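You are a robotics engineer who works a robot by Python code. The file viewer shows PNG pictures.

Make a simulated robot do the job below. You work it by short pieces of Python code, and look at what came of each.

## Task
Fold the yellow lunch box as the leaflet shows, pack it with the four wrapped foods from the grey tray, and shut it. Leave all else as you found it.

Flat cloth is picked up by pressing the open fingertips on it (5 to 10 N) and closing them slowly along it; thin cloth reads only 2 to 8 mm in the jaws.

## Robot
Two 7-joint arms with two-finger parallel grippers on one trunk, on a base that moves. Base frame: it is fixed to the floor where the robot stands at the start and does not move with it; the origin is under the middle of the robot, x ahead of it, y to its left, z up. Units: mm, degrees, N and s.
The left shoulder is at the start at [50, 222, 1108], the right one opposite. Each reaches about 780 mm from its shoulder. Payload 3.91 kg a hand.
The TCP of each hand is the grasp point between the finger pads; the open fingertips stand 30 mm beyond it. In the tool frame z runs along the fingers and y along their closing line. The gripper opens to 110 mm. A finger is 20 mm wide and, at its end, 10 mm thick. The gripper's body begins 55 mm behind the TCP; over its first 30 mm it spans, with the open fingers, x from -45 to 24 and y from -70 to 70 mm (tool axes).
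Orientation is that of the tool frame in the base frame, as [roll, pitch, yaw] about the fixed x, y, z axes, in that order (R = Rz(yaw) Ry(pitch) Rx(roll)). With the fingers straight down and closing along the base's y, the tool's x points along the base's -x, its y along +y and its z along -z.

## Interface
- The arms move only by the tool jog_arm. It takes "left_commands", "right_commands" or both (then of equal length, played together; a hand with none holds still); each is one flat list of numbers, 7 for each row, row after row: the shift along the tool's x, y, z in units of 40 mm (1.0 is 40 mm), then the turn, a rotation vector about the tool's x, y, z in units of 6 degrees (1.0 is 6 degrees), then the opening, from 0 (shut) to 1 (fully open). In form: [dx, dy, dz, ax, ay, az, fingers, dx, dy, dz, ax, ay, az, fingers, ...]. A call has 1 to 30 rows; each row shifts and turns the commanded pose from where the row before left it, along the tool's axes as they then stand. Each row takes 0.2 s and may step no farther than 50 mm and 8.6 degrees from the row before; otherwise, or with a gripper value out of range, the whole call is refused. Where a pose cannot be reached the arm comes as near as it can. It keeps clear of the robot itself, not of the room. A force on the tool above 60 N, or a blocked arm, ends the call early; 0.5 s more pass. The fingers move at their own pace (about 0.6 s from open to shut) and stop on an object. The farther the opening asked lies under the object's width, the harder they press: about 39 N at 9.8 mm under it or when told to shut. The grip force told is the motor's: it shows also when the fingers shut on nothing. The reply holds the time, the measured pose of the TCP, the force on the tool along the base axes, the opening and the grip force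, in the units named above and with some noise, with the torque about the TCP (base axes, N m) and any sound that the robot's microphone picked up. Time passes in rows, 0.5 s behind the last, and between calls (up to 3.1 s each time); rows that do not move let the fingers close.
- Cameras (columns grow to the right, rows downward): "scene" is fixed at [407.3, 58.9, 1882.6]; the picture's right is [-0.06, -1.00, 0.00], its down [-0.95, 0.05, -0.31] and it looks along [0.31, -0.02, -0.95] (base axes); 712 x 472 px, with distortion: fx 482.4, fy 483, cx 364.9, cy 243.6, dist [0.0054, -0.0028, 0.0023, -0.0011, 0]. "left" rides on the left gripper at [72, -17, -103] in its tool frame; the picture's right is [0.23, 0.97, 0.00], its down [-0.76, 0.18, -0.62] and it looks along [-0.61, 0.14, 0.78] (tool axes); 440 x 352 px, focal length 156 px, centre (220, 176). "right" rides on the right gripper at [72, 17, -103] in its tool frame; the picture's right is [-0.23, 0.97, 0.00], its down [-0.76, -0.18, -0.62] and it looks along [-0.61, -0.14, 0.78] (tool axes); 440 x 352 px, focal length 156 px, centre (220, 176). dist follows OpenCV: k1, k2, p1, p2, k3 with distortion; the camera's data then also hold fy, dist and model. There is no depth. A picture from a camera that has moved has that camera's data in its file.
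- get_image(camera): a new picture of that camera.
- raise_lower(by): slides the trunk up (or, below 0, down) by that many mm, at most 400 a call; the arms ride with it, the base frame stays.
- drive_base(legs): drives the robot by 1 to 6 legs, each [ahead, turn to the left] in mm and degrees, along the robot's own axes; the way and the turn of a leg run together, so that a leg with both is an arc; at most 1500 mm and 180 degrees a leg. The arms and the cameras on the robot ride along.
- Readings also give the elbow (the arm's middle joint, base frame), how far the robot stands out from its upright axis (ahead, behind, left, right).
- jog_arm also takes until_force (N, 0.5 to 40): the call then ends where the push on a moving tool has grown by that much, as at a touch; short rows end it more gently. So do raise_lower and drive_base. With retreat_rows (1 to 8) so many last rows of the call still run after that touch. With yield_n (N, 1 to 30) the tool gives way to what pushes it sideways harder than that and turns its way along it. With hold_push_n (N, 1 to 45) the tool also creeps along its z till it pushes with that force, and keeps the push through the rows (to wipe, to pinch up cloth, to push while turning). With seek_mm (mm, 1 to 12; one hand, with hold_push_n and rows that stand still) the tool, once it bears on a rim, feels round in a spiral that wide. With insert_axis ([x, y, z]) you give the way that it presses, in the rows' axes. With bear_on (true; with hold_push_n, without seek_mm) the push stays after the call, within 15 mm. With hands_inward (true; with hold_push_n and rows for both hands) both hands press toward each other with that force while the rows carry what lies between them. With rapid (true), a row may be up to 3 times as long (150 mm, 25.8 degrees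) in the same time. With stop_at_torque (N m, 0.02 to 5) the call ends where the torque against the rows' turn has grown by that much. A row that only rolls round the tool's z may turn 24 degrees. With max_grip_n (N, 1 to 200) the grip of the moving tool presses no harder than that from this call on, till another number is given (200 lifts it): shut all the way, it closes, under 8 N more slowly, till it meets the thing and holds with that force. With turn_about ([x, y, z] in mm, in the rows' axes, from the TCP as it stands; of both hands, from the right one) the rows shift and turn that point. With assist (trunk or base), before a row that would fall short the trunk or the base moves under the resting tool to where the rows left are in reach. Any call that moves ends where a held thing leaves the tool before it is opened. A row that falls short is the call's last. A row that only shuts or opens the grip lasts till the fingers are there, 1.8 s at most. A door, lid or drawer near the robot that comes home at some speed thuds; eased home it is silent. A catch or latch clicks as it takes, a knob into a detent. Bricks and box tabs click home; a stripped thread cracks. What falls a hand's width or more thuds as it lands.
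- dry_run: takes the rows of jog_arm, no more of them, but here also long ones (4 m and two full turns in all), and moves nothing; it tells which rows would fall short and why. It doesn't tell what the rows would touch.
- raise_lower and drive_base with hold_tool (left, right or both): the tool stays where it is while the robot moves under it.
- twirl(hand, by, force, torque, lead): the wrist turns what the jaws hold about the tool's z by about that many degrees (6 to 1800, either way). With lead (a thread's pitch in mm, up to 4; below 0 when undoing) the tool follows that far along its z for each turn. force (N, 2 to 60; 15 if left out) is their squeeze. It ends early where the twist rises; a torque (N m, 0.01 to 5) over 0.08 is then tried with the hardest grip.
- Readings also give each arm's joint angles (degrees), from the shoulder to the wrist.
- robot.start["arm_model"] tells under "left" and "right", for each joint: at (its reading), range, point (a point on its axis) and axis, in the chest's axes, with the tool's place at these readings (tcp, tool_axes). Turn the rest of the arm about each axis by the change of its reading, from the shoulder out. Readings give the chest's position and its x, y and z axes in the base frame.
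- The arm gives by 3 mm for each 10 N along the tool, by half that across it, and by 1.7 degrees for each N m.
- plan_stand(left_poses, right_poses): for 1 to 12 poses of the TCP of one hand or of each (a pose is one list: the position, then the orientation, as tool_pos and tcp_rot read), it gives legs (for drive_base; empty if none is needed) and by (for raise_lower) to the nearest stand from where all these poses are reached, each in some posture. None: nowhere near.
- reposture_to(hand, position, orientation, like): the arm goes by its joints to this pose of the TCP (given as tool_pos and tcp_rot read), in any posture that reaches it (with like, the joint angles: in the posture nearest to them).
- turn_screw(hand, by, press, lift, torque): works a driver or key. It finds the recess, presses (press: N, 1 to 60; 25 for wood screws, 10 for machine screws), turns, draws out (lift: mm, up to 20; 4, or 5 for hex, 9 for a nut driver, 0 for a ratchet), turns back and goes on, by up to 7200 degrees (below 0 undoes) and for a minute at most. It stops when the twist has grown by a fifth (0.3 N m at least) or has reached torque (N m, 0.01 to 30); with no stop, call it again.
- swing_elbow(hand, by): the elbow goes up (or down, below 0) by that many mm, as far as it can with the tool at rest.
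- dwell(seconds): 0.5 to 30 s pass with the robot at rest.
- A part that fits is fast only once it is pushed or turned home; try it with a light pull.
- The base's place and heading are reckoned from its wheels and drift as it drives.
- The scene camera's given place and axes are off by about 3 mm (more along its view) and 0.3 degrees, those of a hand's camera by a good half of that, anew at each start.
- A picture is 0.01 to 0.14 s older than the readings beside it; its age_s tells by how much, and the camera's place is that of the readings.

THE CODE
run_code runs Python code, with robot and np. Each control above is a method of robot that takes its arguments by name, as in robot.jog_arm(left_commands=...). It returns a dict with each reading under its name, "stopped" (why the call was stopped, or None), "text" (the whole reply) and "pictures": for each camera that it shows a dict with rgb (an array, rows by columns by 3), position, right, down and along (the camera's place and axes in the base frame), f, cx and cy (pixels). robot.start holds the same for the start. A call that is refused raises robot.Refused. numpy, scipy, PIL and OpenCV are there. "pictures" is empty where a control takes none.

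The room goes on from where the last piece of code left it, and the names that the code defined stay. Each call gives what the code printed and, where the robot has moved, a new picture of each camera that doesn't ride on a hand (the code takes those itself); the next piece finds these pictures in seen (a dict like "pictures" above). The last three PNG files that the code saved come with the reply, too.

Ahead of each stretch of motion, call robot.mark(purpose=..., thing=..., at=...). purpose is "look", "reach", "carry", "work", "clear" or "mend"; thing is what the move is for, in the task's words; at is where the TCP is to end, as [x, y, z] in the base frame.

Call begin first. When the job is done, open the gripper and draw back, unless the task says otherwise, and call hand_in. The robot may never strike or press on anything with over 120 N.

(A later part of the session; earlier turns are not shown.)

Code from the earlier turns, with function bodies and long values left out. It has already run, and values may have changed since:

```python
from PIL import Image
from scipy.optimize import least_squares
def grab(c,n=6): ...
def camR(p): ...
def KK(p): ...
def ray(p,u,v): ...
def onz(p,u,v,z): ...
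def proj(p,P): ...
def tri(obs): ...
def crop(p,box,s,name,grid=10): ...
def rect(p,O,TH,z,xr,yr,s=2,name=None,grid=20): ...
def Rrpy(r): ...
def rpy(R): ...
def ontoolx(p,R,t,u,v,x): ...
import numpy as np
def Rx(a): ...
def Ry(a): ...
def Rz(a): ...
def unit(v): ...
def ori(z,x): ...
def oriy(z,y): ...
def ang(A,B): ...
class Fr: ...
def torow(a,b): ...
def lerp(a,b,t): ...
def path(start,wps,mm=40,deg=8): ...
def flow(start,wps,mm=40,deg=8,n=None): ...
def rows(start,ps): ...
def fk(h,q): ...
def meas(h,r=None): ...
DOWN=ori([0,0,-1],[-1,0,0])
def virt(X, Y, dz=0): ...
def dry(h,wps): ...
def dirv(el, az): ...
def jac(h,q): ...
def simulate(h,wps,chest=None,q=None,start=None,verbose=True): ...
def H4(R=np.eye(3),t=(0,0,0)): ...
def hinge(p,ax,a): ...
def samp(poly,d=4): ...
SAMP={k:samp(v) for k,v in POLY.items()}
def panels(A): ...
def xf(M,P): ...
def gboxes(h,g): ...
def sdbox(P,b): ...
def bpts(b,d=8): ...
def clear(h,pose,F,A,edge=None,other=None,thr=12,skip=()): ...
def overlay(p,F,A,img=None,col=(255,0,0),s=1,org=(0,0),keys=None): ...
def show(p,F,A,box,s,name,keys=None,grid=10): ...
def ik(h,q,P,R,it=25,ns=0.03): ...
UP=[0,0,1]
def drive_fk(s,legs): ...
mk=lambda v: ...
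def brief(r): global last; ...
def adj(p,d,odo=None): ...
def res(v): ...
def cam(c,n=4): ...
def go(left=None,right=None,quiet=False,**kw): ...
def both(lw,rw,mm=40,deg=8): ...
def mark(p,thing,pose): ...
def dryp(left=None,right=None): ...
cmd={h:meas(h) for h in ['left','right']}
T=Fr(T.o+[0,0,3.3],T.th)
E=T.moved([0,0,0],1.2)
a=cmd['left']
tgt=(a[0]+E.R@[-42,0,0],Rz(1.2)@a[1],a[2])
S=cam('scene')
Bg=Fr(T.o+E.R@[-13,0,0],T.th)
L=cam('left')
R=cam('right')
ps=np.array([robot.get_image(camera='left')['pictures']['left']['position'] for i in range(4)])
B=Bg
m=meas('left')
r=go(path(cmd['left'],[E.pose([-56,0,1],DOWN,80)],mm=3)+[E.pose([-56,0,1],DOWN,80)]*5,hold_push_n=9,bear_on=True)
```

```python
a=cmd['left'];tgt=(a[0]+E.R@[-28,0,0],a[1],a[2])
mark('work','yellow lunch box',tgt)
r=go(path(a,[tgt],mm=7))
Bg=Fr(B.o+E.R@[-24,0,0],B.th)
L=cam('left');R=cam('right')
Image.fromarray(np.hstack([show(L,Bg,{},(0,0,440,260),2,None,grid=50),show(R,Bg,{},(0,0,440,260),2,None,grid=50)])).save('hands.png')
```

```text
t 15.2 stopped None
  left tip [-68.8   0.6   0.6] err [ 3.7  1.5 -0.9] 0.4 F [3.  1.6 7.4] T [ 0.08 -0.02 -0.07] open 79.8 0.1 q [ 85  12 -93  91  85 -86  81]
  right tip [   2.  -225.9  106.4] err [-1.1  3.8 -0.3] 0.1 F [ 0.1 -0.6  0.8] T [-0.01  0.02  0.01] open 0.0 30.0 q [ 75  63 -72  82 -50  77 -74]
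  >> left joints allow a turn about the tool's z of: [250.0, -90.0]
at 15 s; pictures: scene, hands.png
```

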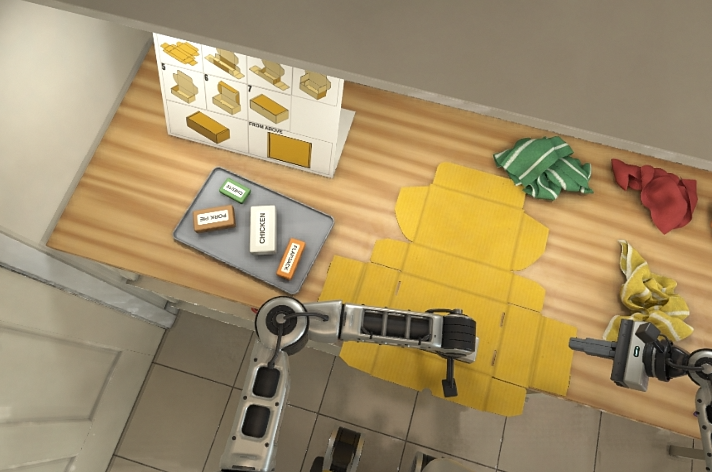

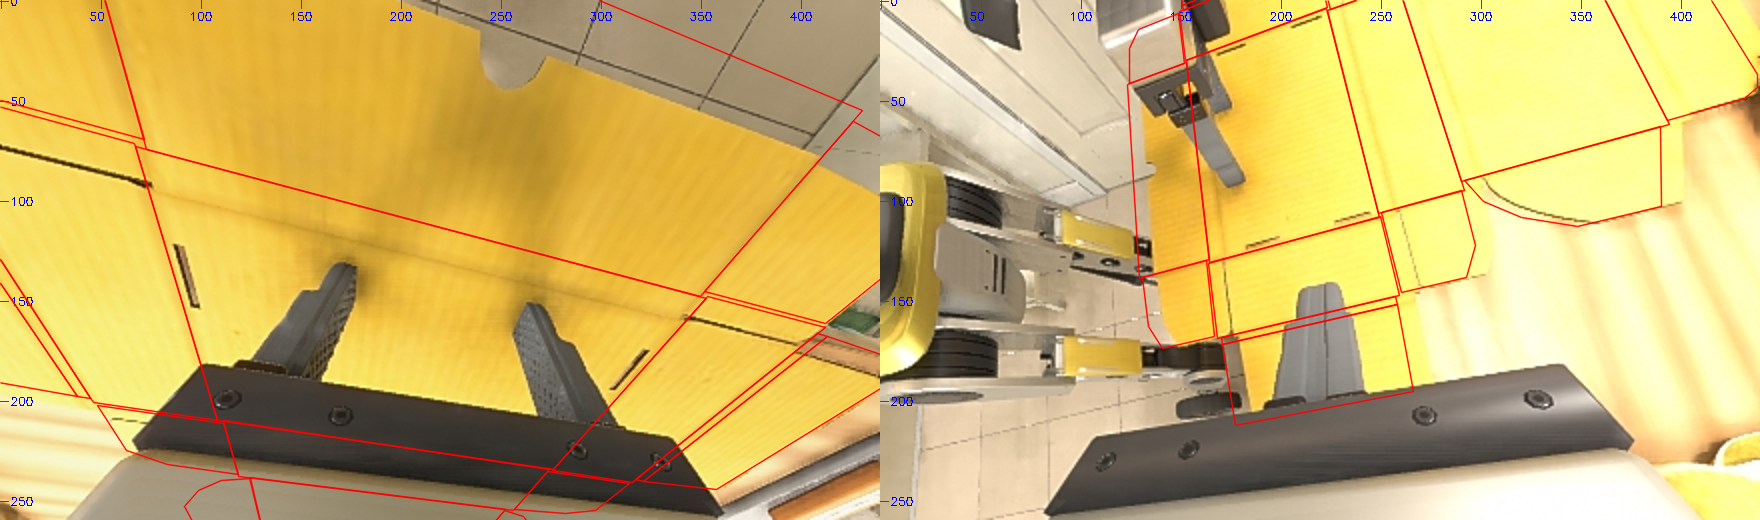

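```python
def panel_pt(A,k,p): return xf(panels(A)[k],[p])[0]
def touch(h,F,A,k,p,R,g=0,side=-1,keys=None,gap=0):
    """tip centred over panel point p on the given side (-1 outer, +1 inner), just touching"""
    M=panels(A);n=M[k][:3,2]*side;c=xf(M[k],[[p[0],p[1],-1]])[0];G=gboxes(h,g)
    P=np.vstack([xf(M[j],SAMP[j]) for j in (keys or [k])]);lo,hi=0,70
    for d in np.arange(60,0,-.5):
        t=c+n*d-R[:,2]*30;Q=(P-t)@R
        if min(sdbox(Q,G[f]).min() for f in('fa','fb','fa2','fb2'))-1<=gap: break
    return F.pose(c+n*d,R,g)
def fitbox(obs,F0,A0,free,pose=True):
    def f(v):
        F=F0.moved([v[0],v[1],0],v[2]) if pose else F0;A=dict(A0,**dict(zip(free,v[3:])));M=panels(A);e=[]
        for p,k,pt,uv in obs: e+=list(proj(p,F.w(xf(M[k],[[pt[0],pt[1],0]])))[0]-uv)
        return np.r_[e,v[:3]*.01]
    s=least_squares(f,np.r_[0,0,0,[A0.get(k,0.) for k in free]]);v=s.x
    print('fit',v.round(1),'res',s.fun[:-3].round(1))
    return (F0.moved([v[0],v[1],0],v[2]) if pose else F0),dict(A0,**dict(zip(free,v[3:].round(1).tolist())))
B,_=fitbox([(L,'base',(-80,-120.5),(76.5,92.5)),(L,'base',(-80,120.5),(341,157)),(L,'base',(-42.3,-116.5),(93,137)),(L,'base',(-42.3,116.5),(314.5,184.5)),(R,'base',(-42.3,-116.5),(190.5,121.3)),(R,'base',(42.3,-116.5),(236,108.7)),(R,'base',(42.3,116.5),(212.5,10.5))],B,{},[])
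print(E.l(B.o),B.th-E.th)
EDGE=lambda F:-104.8-E.l(F.o)[0]
hold=B.pose([5,5,0],DOWN,80)
Rf=ori(dirv(10,62),UP)
sw=[touch('right',B,dict(front=a),'front',(-131,-103),Rf,gap=0) for a in range(0,126,10)]
for a,p in zip(range(0,126,10),sw): print(a,B.l(p[0]+30*p[1][:,2]),clear('right',p,B,dict(front=a),EDGE(B),hold,thr=8))
pre=[B.pose([-130,-230,100],ori(dirv(25,72),UP),0),B.pose([-190,-190,35],Rf,0),B.pose([-190,-160,-25],Rf,0),B.pose([-140,-108,-25],Rf,0)]
Rp=flow(cmd['right'],pre)
for p in Rp: print(B.l(p[0]+30*p[1][:,2]),clear('right',p,B,{},EDGE(B),hold))
simulate('right',pre+sw[::4]);print(dryp(right=Rp+sw))
```

```text
fit [-10.7  -1.    0.3] res [-0.9 -0.  -0.   0.8  0.4  0.9  0.1 -0.4 -0.9 -0.2 -0.8 -0.2 -0.3 -0.3]
[-23.75  -0.76   0.  ] -0.9425102723486418
0 [-131. -103.  -16.] [(-5.1, 'fa2', 'efr'), (-2.1, 'fb2', 'efr'), (-0.6, 'fa', 'efr'), (-0.5, 'fb', 'efr'), (-0.3, 'fb', 'front'), (0.4, 'fb2', 'front'), (0.5, 'fa', 'front'), (1.3, 'body', 'efr'), (5.4, 'fa2', 'front')]
10 [-132.55 -103.     -5.27] [(-3.6, 'fa2', 'efr'), (-1.3, 'fa', 'efr'), (-0.4, 'fb2', 'efr'), (-0.2, 'fa', 'front'), (0.2, 'fb', 'efr'), (0.8, 'fb', 'front'), (2.5, 'fb2', 'front'), (2.7, 'body', 'efr'), (5.4, 'fa2', 'front')]
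20 [-132.48 -103.      4.1 ] [(-1.3, 'fa2', 'efr'), (-0.1, 'fa', 'efr'), (-0.0, 'fa', 'front'), (2.8, 'fb2', 'efr'), (2.9, 'fb', 'efr'), (2.9, 'fb', 'front'), (3.8, 'body', 'efr'), (5.6, 'fb2', 'front'), (6.4, 'fa2', 'front')]
30 [-131.03 -103.     12.88] [(-0.2, 'fa', 'front'), (0.7, 'fa2', 'efr'), (0.9, 'fa', 'efr'), (4.2, 'fb', 'front'), (5.0, 'body', 'efr'), (5.7, 'fb', 'efr'), (6.3, 'fb2', 'efr')]
40 [-127.51 -103.     22.08] [(-0.2, 'fa', 'front'), (1.3, 'fa', 'efr'), (1.3, 'fa2', 'efr'), (4.8, 'fb', 'front'), (6.2, 'body', 'efr'), (7.7, 'fb', 'efr')]
50 [-122.77 -103.     30.16] [(-0.3, 'fa', 'front'), (2.4, 'fa', 'efr'), (3.3, 'fa2', 'efr'), (6.1, 'fb', 'front'), (7.3, 'body', 'efr')]
60 [-116.69 -103.     37.28] [(-0.0, 'fa', 'front'), (3.8, 'fa', 'efr'), (5.3, 'fa2', 'efr'), (7.2, 'fb', 'front')]
70 [-108.53 -103.     43.59] [(-0.0, 'fa', 'front'), (4.3, 'fa', 'efr'), (6.4, 'fa2', 'efr'), (7.6, 'fb', 'front')]
80 [ -98.86 -103.     48.3 ] [(-0.3, 'fa', 'front'), (4.7, 'fa', 'efr'), (7.4, 'fa2', 'efr'), (7.7, 'fb', 'front')]
90 [ -89. -103.   51.] [(-0.1, 'fa', 'front'), (5.6, 'fa', 'efr')]
100 [ -79.33 -103.     51.86] [(-0.2, 'fa', 'front'), (3.9, 'fa', 'efr'), (7.7, 'fb', 'front')]
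110 [ -71.08 -103.     51.46] [(-0.1, 'fa', 'front'), (3.8, 'fa', 'efr'), (7.1, 'fb', 'front')]
120 [ -62.09 -103.     49.28] [(-0.3, 'fa', 'front'), (2.8, 'fa', 'efr'), (5.7, 'fb', 'front'), (7.6, 'body', 'efr')]
[ -24.77 -228.75  104.83] []
[ -62.19 -228.96  103.05] []
[ -99.58 -229.42  101.35] []
[-134.17 -227.12   95.44] []
[-156.61 -211.86   71.  ] []
[-179.14 -197.     46.66] []
[-190.  -180.8   16.6] []
[-190.   -163.11  -18.77] []
[-167.41 -136.51  -25.  ] []
[-140. -108.  -25.] [(5.2, 'fa2', 'efr'), (8.3, 'body', 'efr'), (8.3, 'fa', 'efr'), (9.0, 'fb', 'efr'), (9.1, 'fb2', 'efr'), (9.9, 'fb', 'front'), (10.3, 'fa', 'front')]
right 0 [ 57 101 -76 121 -21  46 -94] err 0 0 worst 0 elb [  22. -518.   24.] wr [ 281. -436.  -74.]
right 1 [  61  100 -114  128   20   37 -155] err 0 0 worst 0 elb [  16. -518.   10.] wr [ 181. -397. -194.]
right 2 [   3   86  -64  122   31   36 -172] err 0 0 worst 0 elb [  61. -518.  -39.] wr [ 182. -367. -254.]
right 3 [   3   72  -52  121   15   20 -154] err 0 0 worst 0 elb [  67. -501. -106.] wr [ 232. -315. -254.]
right 4 [   2   71  -49  121    8   18 -146] err 0 0 worst 0 elb [  67. -498. -111.] wr [ 241. -310. -245.]
right 5 [   1   75  -43  127    5   15 -138] err 0 0 worst 0 elb [  66. -506.  -91.] wr [ 244. -310. -206.]
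right 6 [  14   75  -49  126   -2   14 -124] err 0 0 worst 0 elb [  84. -507.  -84.] wr [ 273. -310. -180.]
right 7 [  27   72  -57  120  -11   15 -112] err 0 0 worst 0 elb [ 109. -499.  -93.] wr [ 309. -311. -179.]
every row is in reach
at 15 s; pictures: scene
```

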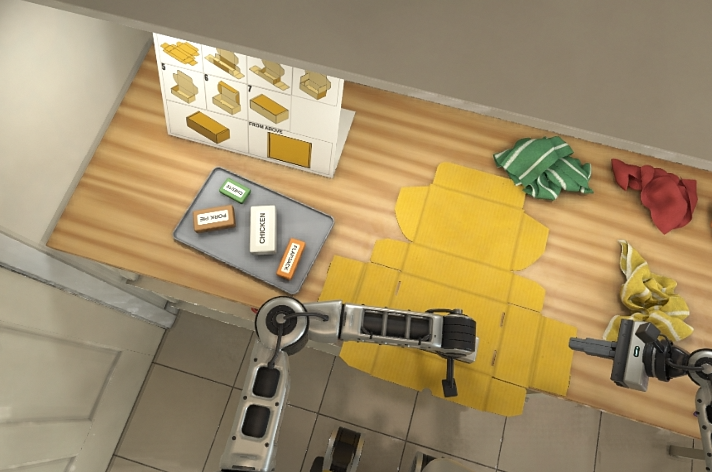

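```python
Rf=ori(dirv(9,52),UP)
sweep=lambda a:touch('right',B,dict(front=a),'front',(-131,-100),Rf)
pre=[B.pose([-130,-225,100],ori(dirv(25,68),UP),0),B.pose([-195,-175,35],Rf,0),B.pose([-190,-150,-25],Rf,0),B.pose([-138,-104,-26],Rf,0)]
lw=[B.pose([-58,2,15],DOWN,80),B.pose([0,5,15],DOWN,80),B.pose([5,5,11],DOWN,80)]
Rp=flow(cmd['right'],pre);Lp=path(cmd['left'],lw)
for a in (0,30,60,90,110,125): print(a,clear('right',sweep(a),B,dict(front=a),EDGE(B),hold,thr=8))
print([clear('right',p,B,{},EDGE(B),hold,thr=8) for p in Rp])
t=dryp(right=Rp+[sweep(a) for a in range(0,121,15)]);print(t)
if 'every row' in t:
    mark('reach','front wall of the lunch box',pre[-1])
    go(Lp,Rp)
    m=meas('left');cmd['left']=(m[0],m[1],80/110)
    mark('work','yellow lunch box',hold)
    r=go(path(cmd['left'],[B.pose([5,5,1],DOWN,80)],mm=4)+[B.pose([5,5,1],DOWN,80)]*4,hold_push_n=10,bear_on=True)
    L=cam('left');R=cam('right')
    Image.fromarray(np.hstack([show(L,B,{},(0,0,440,260),2,None,grid=50),show(R,B,{},(0,0,440,260),2,None,grid=50)])).save('hands.png')
```

```text
0 [(-2.3, 'fa2', 'efr'), (-0.2, 'fb2', 'efr'), (-0.1, 'fb2', 'front'), (0.3, 'fa', 'efr'), (0.3, 'fb', 'efr'), (0.3, 'fb', 'front'), (0.5, 'fa', 'front'), (0.9, 'fa2', 'front'), (7.2, 'body', 'efr')]
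30 [(-0.2, 'fa', 'front'), (1.6, 'fa', 'efr'), (2.2, 'fa2', 'efr'), (2.6, 'fb', 'front'), (6.5, 'fa2', 'front'), (6.8, 'fb', 'efr'), (7.3, 'fb2', 'front'), (7.8, 'fb2', 'efr')]
60 [(-0.3, 'fa', 'front'), (5.3, 'fb', 'front'), (5.8, 'fa', 'efr')]
90 [(-0.3, 'fa', 'front'), (6.1, 'fb', 'front'), (7.3, 'fa', 'efr')]
110 [(-0.4, 'fa', 'front'), (7.1, 'fa', 'efr'), (7.3, 'fb', 'front')]
125 [(-0.3, 'fa', 'front'), (6.0, 'fb', 'front'), (6.5, 'fa', 'efr')]
[[], [], [], [], [], [], [], [], [], [], []]
every row is in reach
t 19.2 stopped None
  left tip [5.9 4.7 5.1] err [ 0.8 -0.4 -5.9] 0.3 F [ 1.1  0.1 -0.7] T [0.04 0.01 0.02] open 79.8 0.1 q [ 85   8 -91  74  86 -87  66]
  right tip [-138.4 -103.5  -27.9] err [-0.4  0.4 -2. ] 0.2 F [0.3 0.6 0.9] T [-0.01  0.02  0.  ] open 0.0 30.2 q [-31   9   9 124 -91  56 -79]
  >> left joints allow a turn about the tool's z of: [230.0, -110.0]
  >> right joints allow a turn about the tool's z of: [250.0, -90.0]
t 20.6 stopped None
  left tip [ 4.1  4.1 -0.9] err [0. 0. 0.] 0.0 F [-0.1  2.1  8.8] T [ 0.09 -0.04  0.02] open 79.8 0.3 q [ 84   8 -91  74  85 -87  66]
  right tip [-138.8 -103.4  -27.8] err [-0.7  0.6 -1.9] 0.1 F [ 0.6  0.1 -0.1] T [0.02 0.03 0.  ] open 0.0 30.1 q [-31   9   9 124 -91  56 -79]
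  >> left joints allow a turn about the tool's z of: [230.0, -110.0]
at 21 s; pictures: scene, hands.png
```

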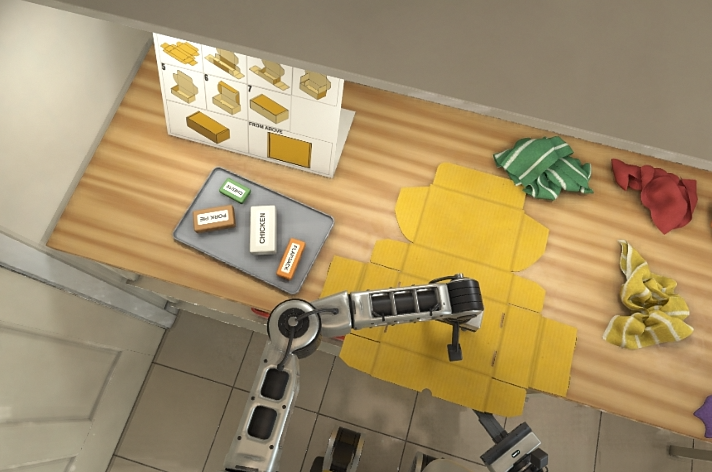

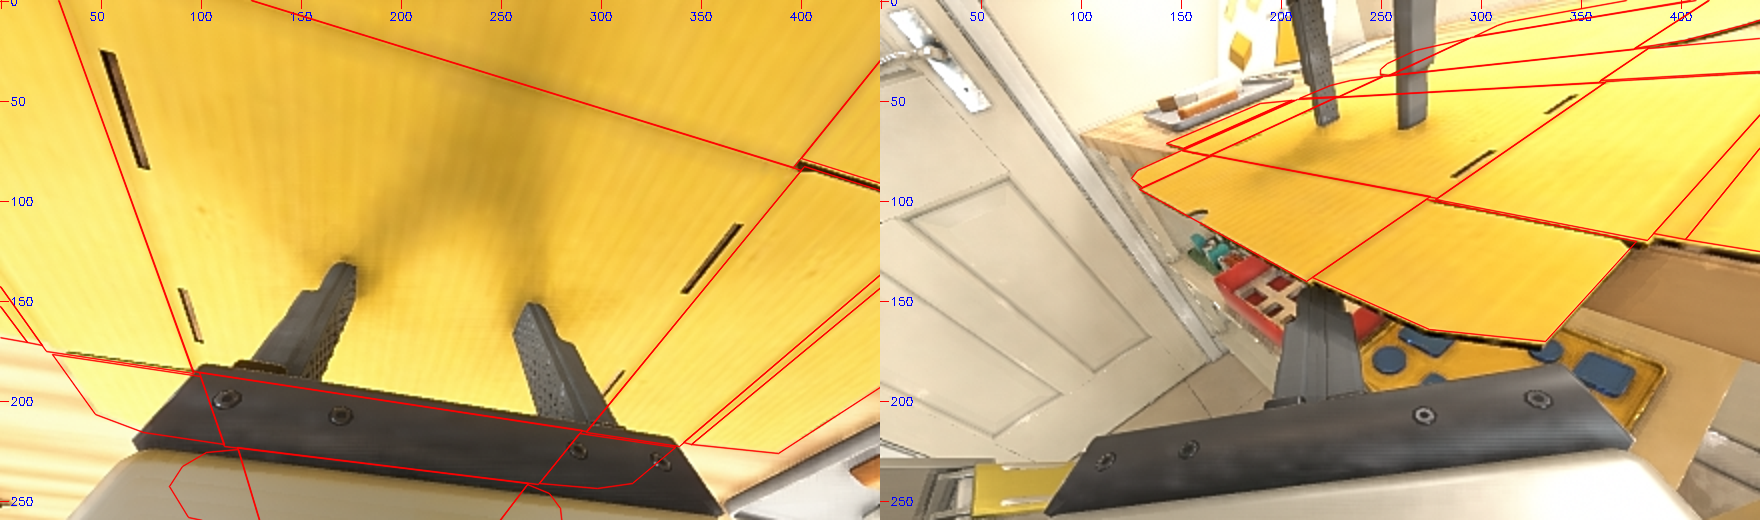

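```python
sw=[sweep(a) for a in list(range(0,111,10))]
mark('work','front wall of the lunch box',sw[-1])
r=go(right=sw+[sw[-1]]*3)
La=cam('left');Ra=cam('right')
r=go(right=[sweep(a) for a in (100,88,76,66)])
L=cam('left');R=cam('right')
Image.fromarray(np.vstack([np.hstack([show(La,B,dict(front=110),(0,0,440,260),2,None,grid=50),show(Ra,B,dict(front=110),(0,0,440,260),2,None,grid=50)]),np.hstack([show(L,B,dict(front=90),(0,0,440,260),2,None,grid=50),show(R,B,dict(front=90),(0,0,440,260),2,None,grid=50)])])).save('hands.png')
```

```text
t 23.9 stopped None
  left tip [7.1 4.8 3.4] err [2.9 0.9 4.3] 0.4 F [ 3.9 -0.5  7.7] T [ 0.08 -0.08  0.  ] open 79.8 0.1 q [ 85   8 -91  74  85 -87  66]
  right tip [-73.7 -98.5  49.5] err [-2.5  1.5 -1.9] 0.3 F [-4.  -0.8 -3.1] T [-0.05  0.11  0.05] open 0.0 30.5 q [ -14   14    7  128 -103   58  -54]
  >> right joints allow a turn about the tool's z of: [130.0, -120.0]
t 25.5 stopped None
  left tip [ 5.2  4.6 -0.4] err [1.  0.5 0.5] 0.3 F [1.5 2.1 8.8] T [ 0.08 -0.04 -0.09] open 79.8 0.1 q [ 84   8 -91  74  85 -87  65]
  right tip [-113.   -97.9   39.8] err [-2.3  2.  -2.1] 0.2 F [-1.2 -0.7  0.2] T [-0.01 -0.    0.05] open 0.0 30.0 q [ -24   13    9  133 -100   56  -59]
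  >> right joints allow a turn about the tool's z of: [150.0, -110.0]
at 26 s; pictures: scene, hands.png
```

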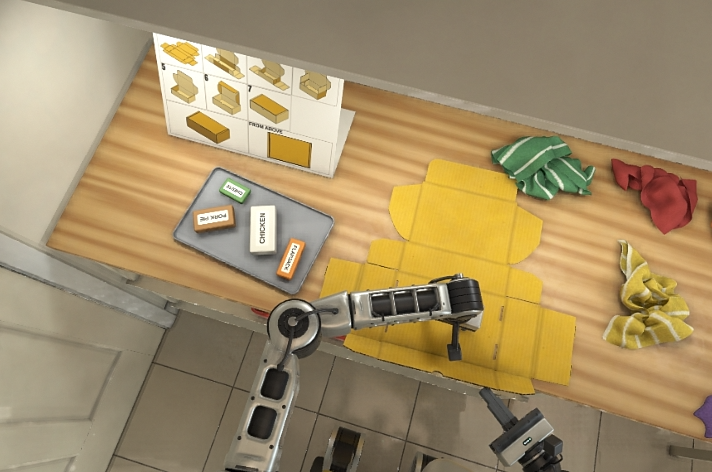

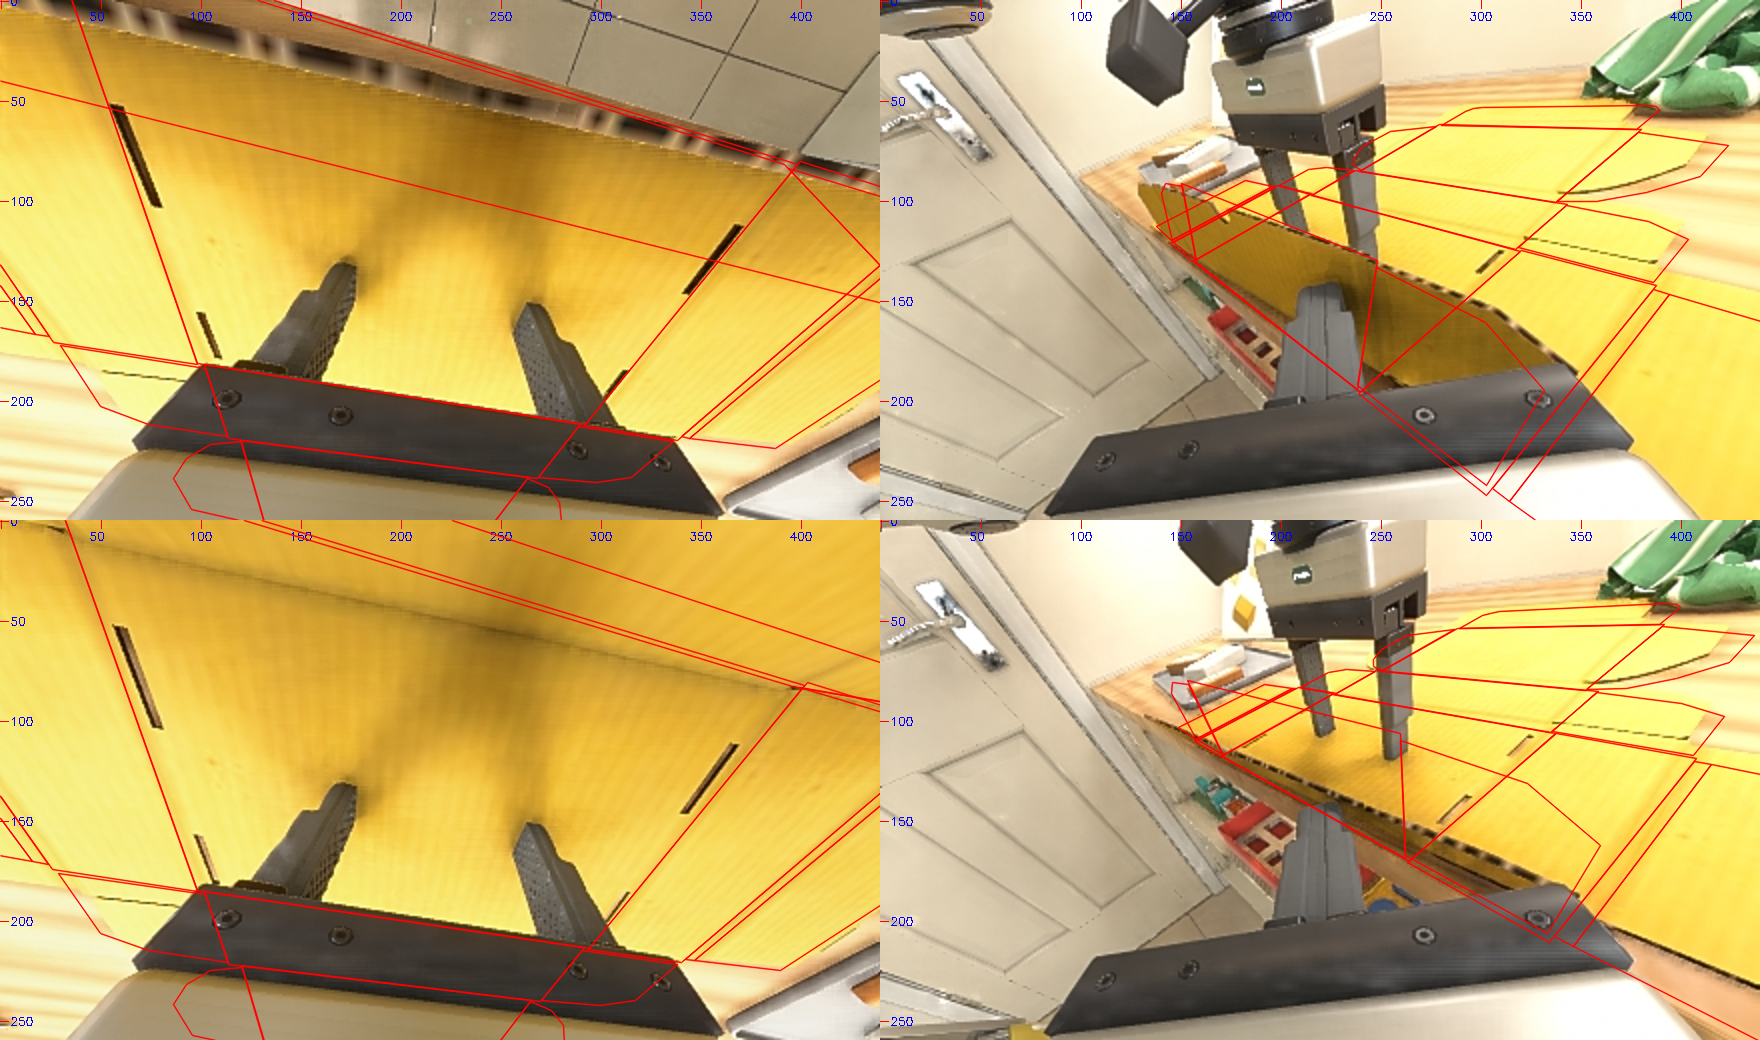

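```python
S=cam('scene');crop(S,(310,140,600,420),4,'a.png');crop(Ra,(120,70,370,210),6,'b.png');crop(R,(120,70,370,210),6,'c.png');
```

```text
at 26 s; pictures: a.png, b.png, c.png
```

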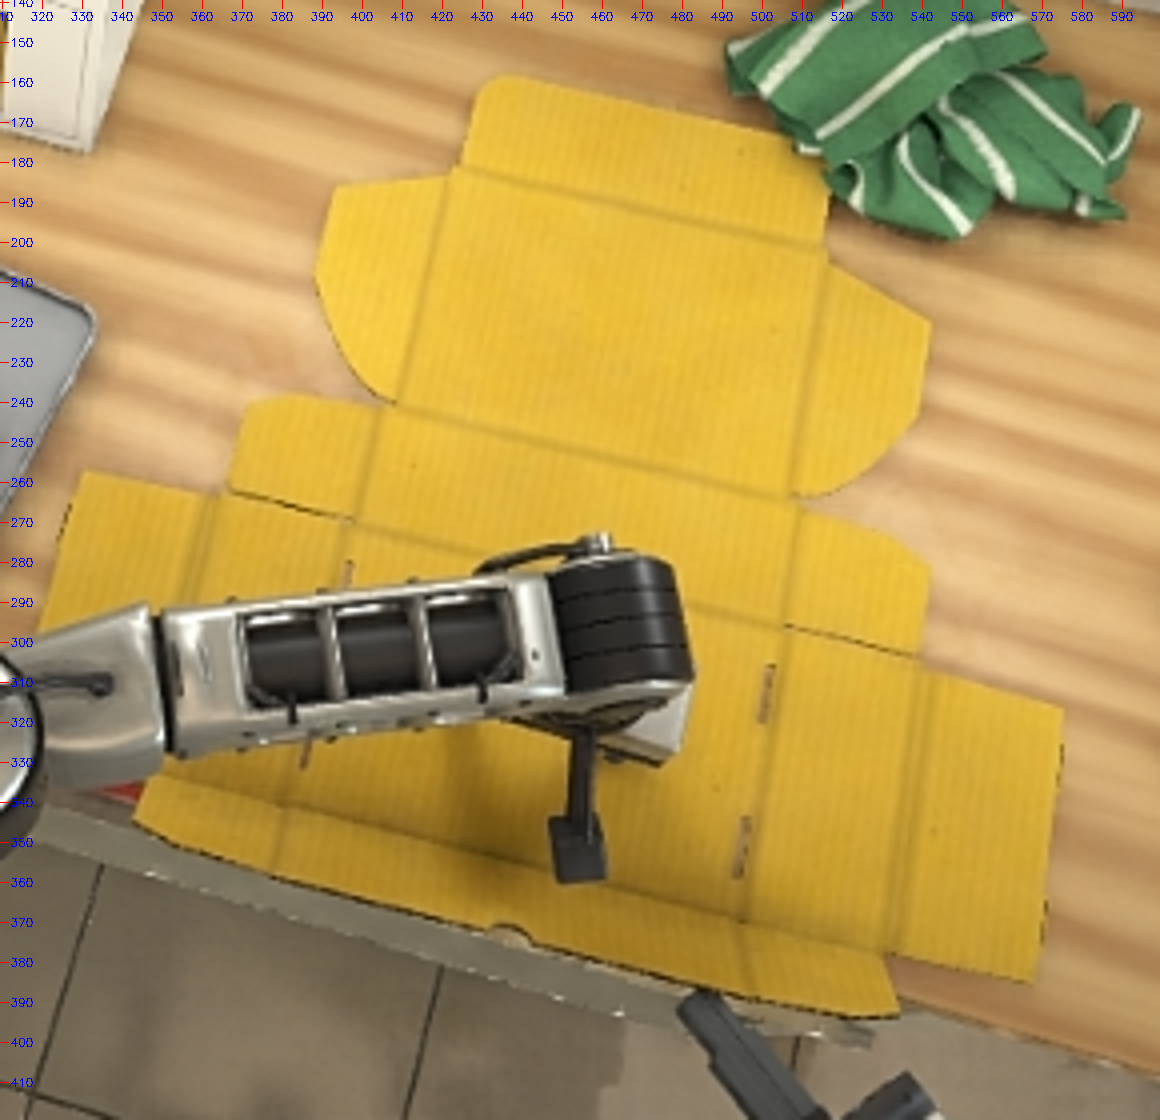

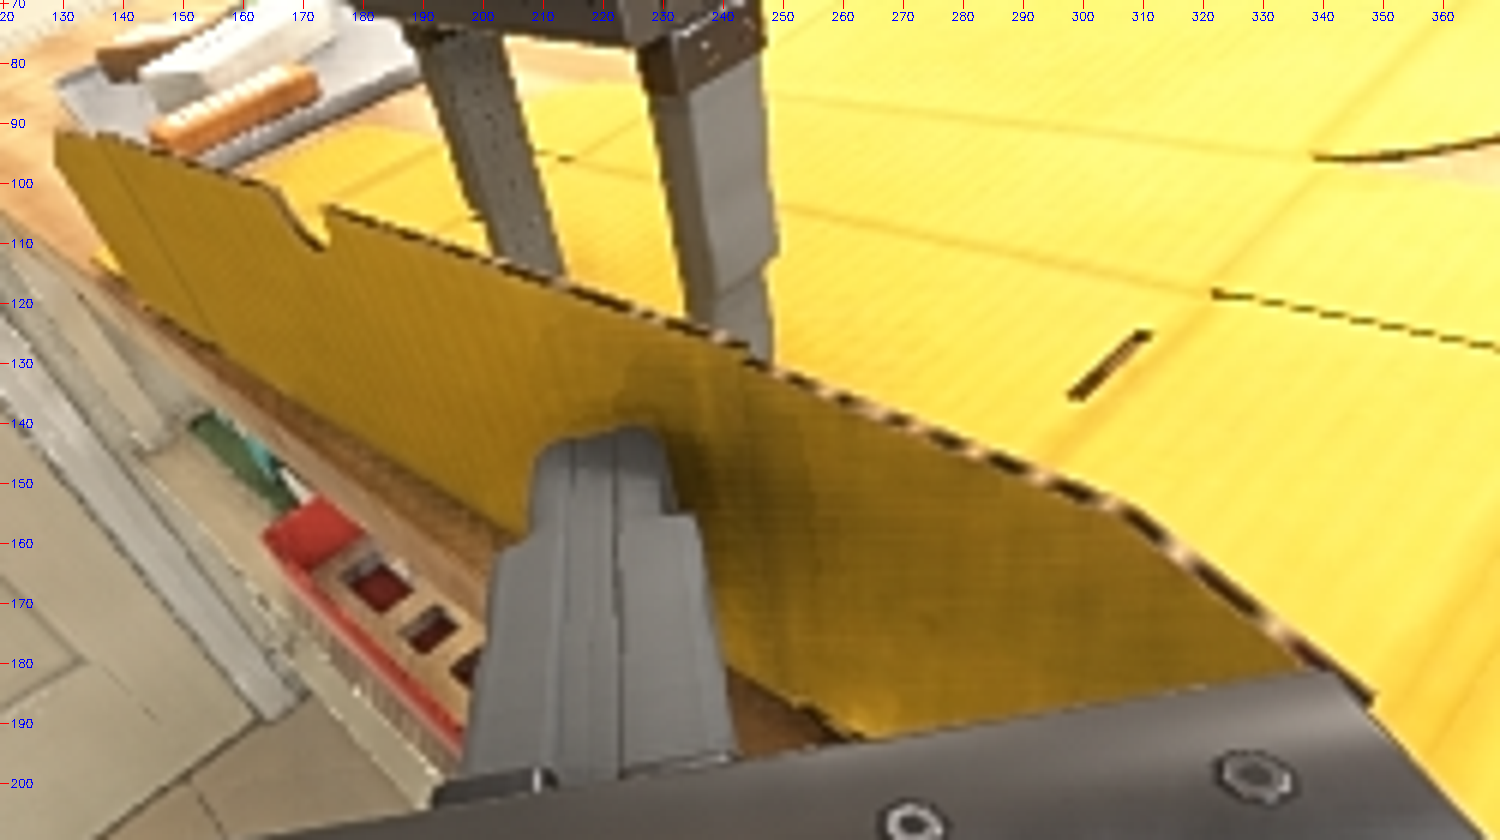

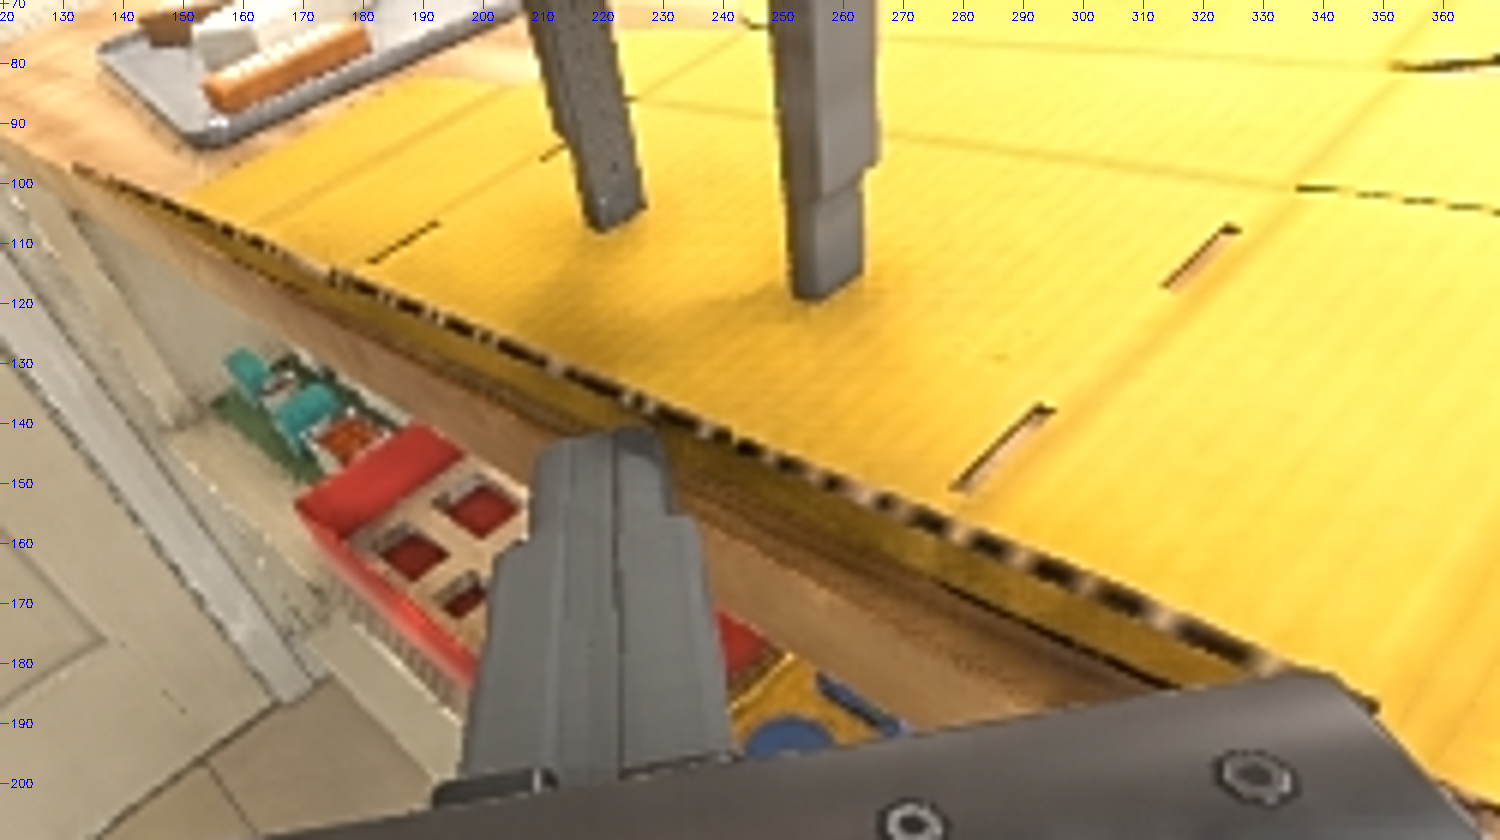

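```python
ob=[(S,'base',(-42.3,-116.5),(495,351.3)),(S,'base',(42.3,-116.5),(501.3,312.5)),(S,'base',(80,120.5),(398,270)),(S,'base',(80,-120.5),(505.5,295.8)),(S,'base',(-80,-120.5),(496,370)),(S,'base',(72.5,-273),(575.3,316.8)),(S,'base',(-72.5,-273),(568.3,385.3)),
(R,'base',(-42.3,-116.5),(286.3,144.3)),(R,'base',(42.3,-116.5),(319.7,112.3)),(R,'base',(-42.3,116.5),(187,110)),
(S,'front',(-133,-194),(534,393.5)),(S,'front',(-133,194),(342.5,344)),(S,'front',(-152,119.5),(377.5,359)),(R,'front',(-133,-194),(349,187))]
B2,A=fitbox(ob,B,dict(front=50),['front']);print(E.l(B2.o),B2.th-E.th)
ob=[(Ra,'base',(42.3,-116.5),(304.3,130.3)),(Ra,'base',(80,-120.5),(322,118.5)),(Ra,'front',(-133,-194),(348.5,186)),(Ra,'front',(-146,-170),(306,154.5)),(Ra,'front',(-152,-119.5),(244,128)),(Ra,'front',(-133,194),(128.5,96)),(Ra,'front',(-79,119.5),(155.5,127)),(La,'base',(-42.3,-116.5),(68,77)),(La,'base',(-42.3,116.5),(356,129)),(La,'base',(42.3,-116.5),(104.5,167))]
_=fitbox(ob,B2,dict(front=80,edge=79,tip=-2),['front','tip'])
```

```text
fit [ 7.5  2.8  3.2 54.8] res [ 0.1  0.1 -0.1  0.1  0.2  0.7  0.1  0.6 -1.8 -0.1 -0.1 -0.3 -0.4 -0.6  0.1 -0.1  0.4 -0.3 -0.6 -0.1  0.5 -0.8  1.3  0.4  1.  -0.9 -0.4  0.5]
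[-16.19   1.92   0.  ] 2.2137400173971784
fit [ 0.1 -1.7  0.6 89.3 -1.7] res [-0.5 -0.5 -2.1 -0.6 -2.9  0.7  1.7  0.1 -0.8 -2.5  0.4  1.2  1.9  2.4 -2.2  1.2 -1.  -1.3 -1.3  1.9]
at 26 s; pictures: none, as the robot has not moved
```

```python
B=B2
hold=cmd['left'];print(B.l(hold[0]))
def sweep(a):
    t=np.clip((a-55)/75,0,1)
    return touch('right',B,dict(front=a),'front',(-134,-48),ori(dirv(12+14*t,40-6*t),UP))
sw=[sweep(a) for a in range(50,141,10)]
for a,p in zip(range(50,141,10),sw): print(a,B.l(p[0]+30*p[1][:,2]),clear('right',p,B,dict(front=a),EDGE(B),hold,thr=10,skip=('front',)))
Rp=path(cmd['right'],[sweep(48)])+sw[1:]
print(dryp(right=Rp))
```

```text
[-3.3   1.49 29.1 ]
50 [-123.55  -48.     33.42] []
60 [-116.46  -48.     40.88] []
70 [-107.68  -48.     47.09] []
80 [-97.41 -48.    51.6 ] []
90 [-87. -48.  54.] []
100 [-76.34 -48.    54.38] []
110 [-65.83 -48.    52.74] []
120 [-57.13 -48.    49.88] []
130 [-49.39 -48.    45.95] [(23.7, 'fa', 'other_fb2')]
140 [-41.69 -48.    40.1 ] [(16.0, 'fa', 'other_fb2'), (21.8, 'fb', 'other_fb2')]
every row is in reach
at 26 s; pictures: scene
```

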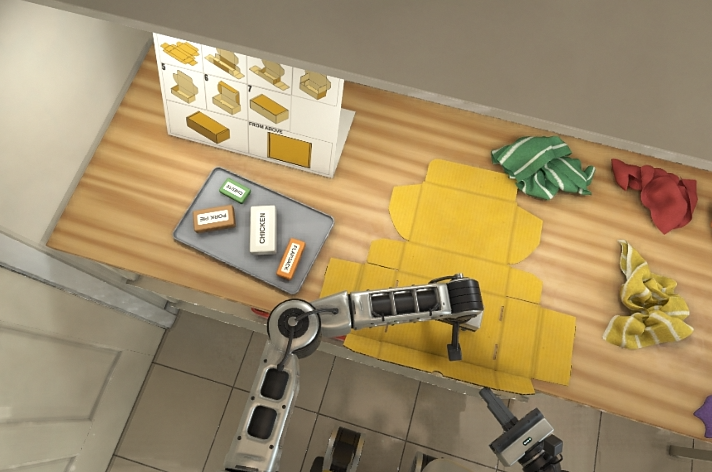

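```python
def sync(h): m=meas(h);cmd[h]=(m[0],m[1],cmd[h][2])
def hands(rowsA,name='hands.png',hh=260):
    Image.fromarray(np.vstack([np.hstack([show(l,F,A,(0,0,440,hh),2,None,grid=50),show(r_,F,A,(0,0,440,hh),2,None,grid=50)]) for l,r_,F,A in rowsA])).save(name)
sync('right')
mark('work','front wall of the lunch box',sweep(134))
go([cmd['left']]*3,hold_push_n=20,bear_on=True,quiet=True)
Rp=path(cmd['right'],[sweep(48)])+[sweep(a) for a in (60,72,84,96,108,118,127,134)];Rp+=[Rp[-1]]*2
r=go(right=Rp)
La=cam('left');Ra=cam('right')
r=go(right=[sweep(a) for a in (120,105,90,75,66)])
L=cam('left');R=cam('right')
hands([(La,Ra,B,dict(front=130)),(L,R,B,dict(front=90))])
```

```text
t 28.8 stopped None
  left tip [-1.6  1.5 -0.5] err [ 0.4 -0.4  0. ] 0.4 F [ 1.4  0.9 21.7] T [0.22 0.01 0.01] open 79.7 0.2 q [ 84   8 -91  74  85 -87  65]
  right tip [-45.9 -48.7  45.7] err [ 0.2 -0.7  2. ] 0.3 F [-4.4  0.1 -0.7] T [0.02 0.09 0.05] open 0.0 30.1 q [  -3    0   -9  134 -154   72  -22]
  >> right joints allow a turn about the tool's z of: [0.0, -210.0]
t 30.3 stopped None
  left tip [-1.7  1.5 -0.5] err [ 0.4 -0.4  0. ] 0.3 F [ 1.4  0.  20.8] T [ 0.2   0.01 -0.02] open 79.7 0.1 q [ 84   8 -91  74  85 -87  65]
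  right tip [-110.6  -48.5   43.7] err [ 1.1 -0.3 -0.9] 0.4 F [-0.  1. -1.] T [-0.01 -0.03  0.01] open 0.0 30.0 q [ -23    8   -7  140 -135   50  -37]
  >> right joints allow a turn about the tool's z of: [30.0, -180.0]
at 30 s; pictures: scene, hands.png
```

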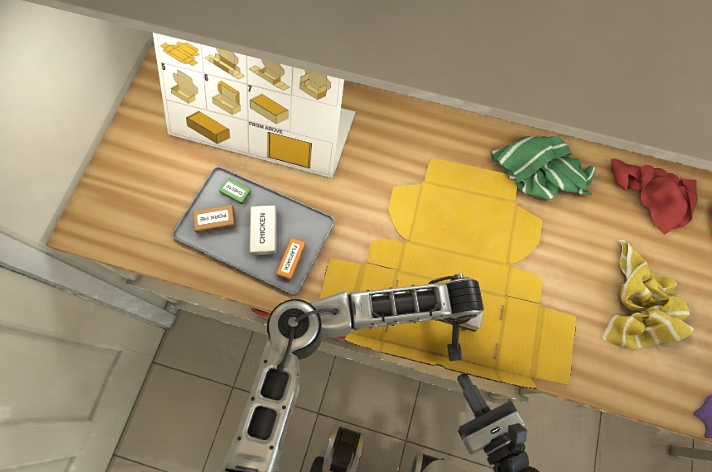

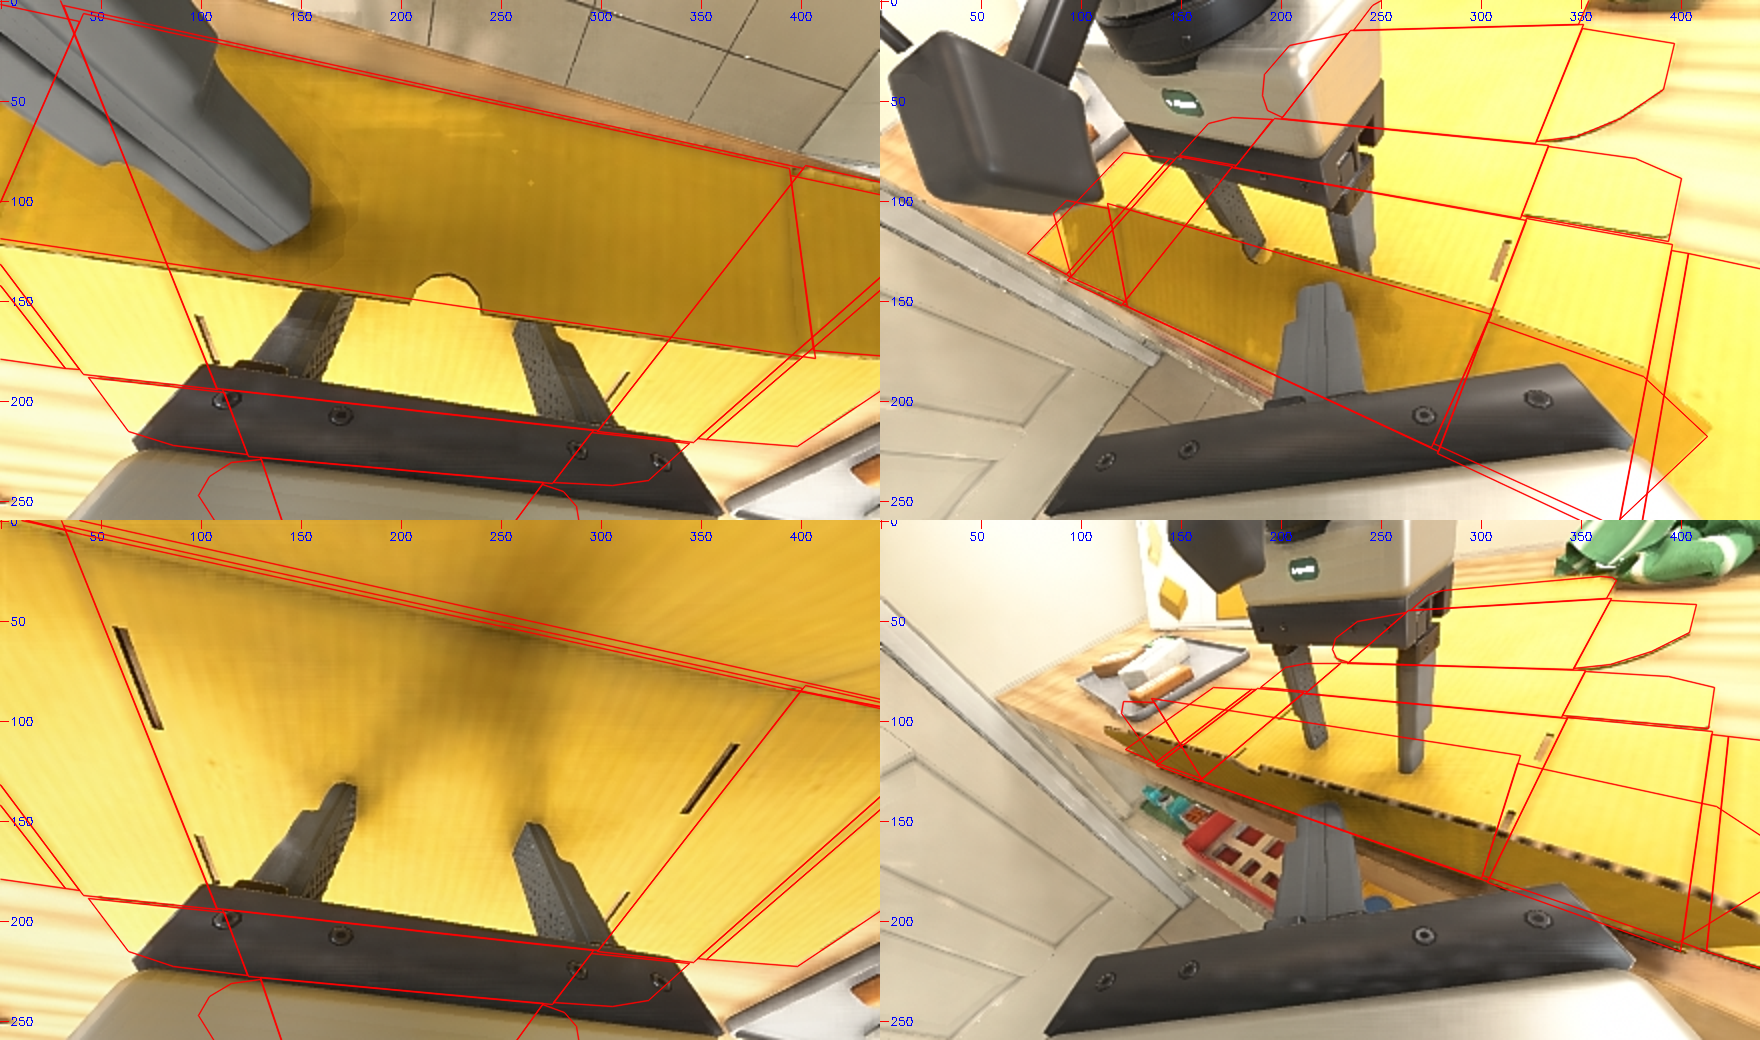

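```python
S=cam('scene');show(S,B,dict(front=66),(330,300,580,420),6,'a.png',keys=['front','efl','efr','base']);show(R,B,dict(front=66),(100,80,440,230),4,'b.png',keys=['front','efl','efr']);
print(r['text'])
```

```text
time: 30.3
left_tool_pos: [571.7, -122.7, 872.3]
left_tcp_rot: [180.0, 0.3, 159.0]
left_force: [1.3, -0.4, 20.8]
left_still pressing with: 20
left_torque: [0.19, -0.05, -0.02]
left_opening: 79.7
left_gripper_force: 0.1
left_joint angles: [84.3, 7.8, -91.0, 73.5, 84.9, -86.6, 65.4]
left_elbow: [536.9, 162.8, 1079.2]
right_tool_pos: [425.8, -148.3, 893.8]
right_tcp_rot: [179.2, -76.0, 22.1]
right_force: [0.3, 1.0, -1.0]
right_torque: [-0.02, -0.03, 0.01]
right_opening: 0.0
right_gripper_force: 30.0
right_joint angles: [-22.7, 7.7, -6.6, 139.8, -135.1, 49.9, -36.6]
right_elbow: [-8.8, -168.4, 831.7]
right joints allow a turn about the tool's z of: [30.0, -180.0]
trunk travel left (down, up): [-352.0, 130.0]
robot x, y, heading: [124.3, 53.9, -20.3]
stands out: [526.0, 293.0, 302.0, 311.0]
chest position: [124.1, 56.5, 1109.6]
chest axes: [[0.9365, -0.3507, 0.0016], [0.3507, 0.9365, -0.0001], [-0.0015, 0.0006, 1.0]]
at 30 s; pictures: a.png, b.png
```

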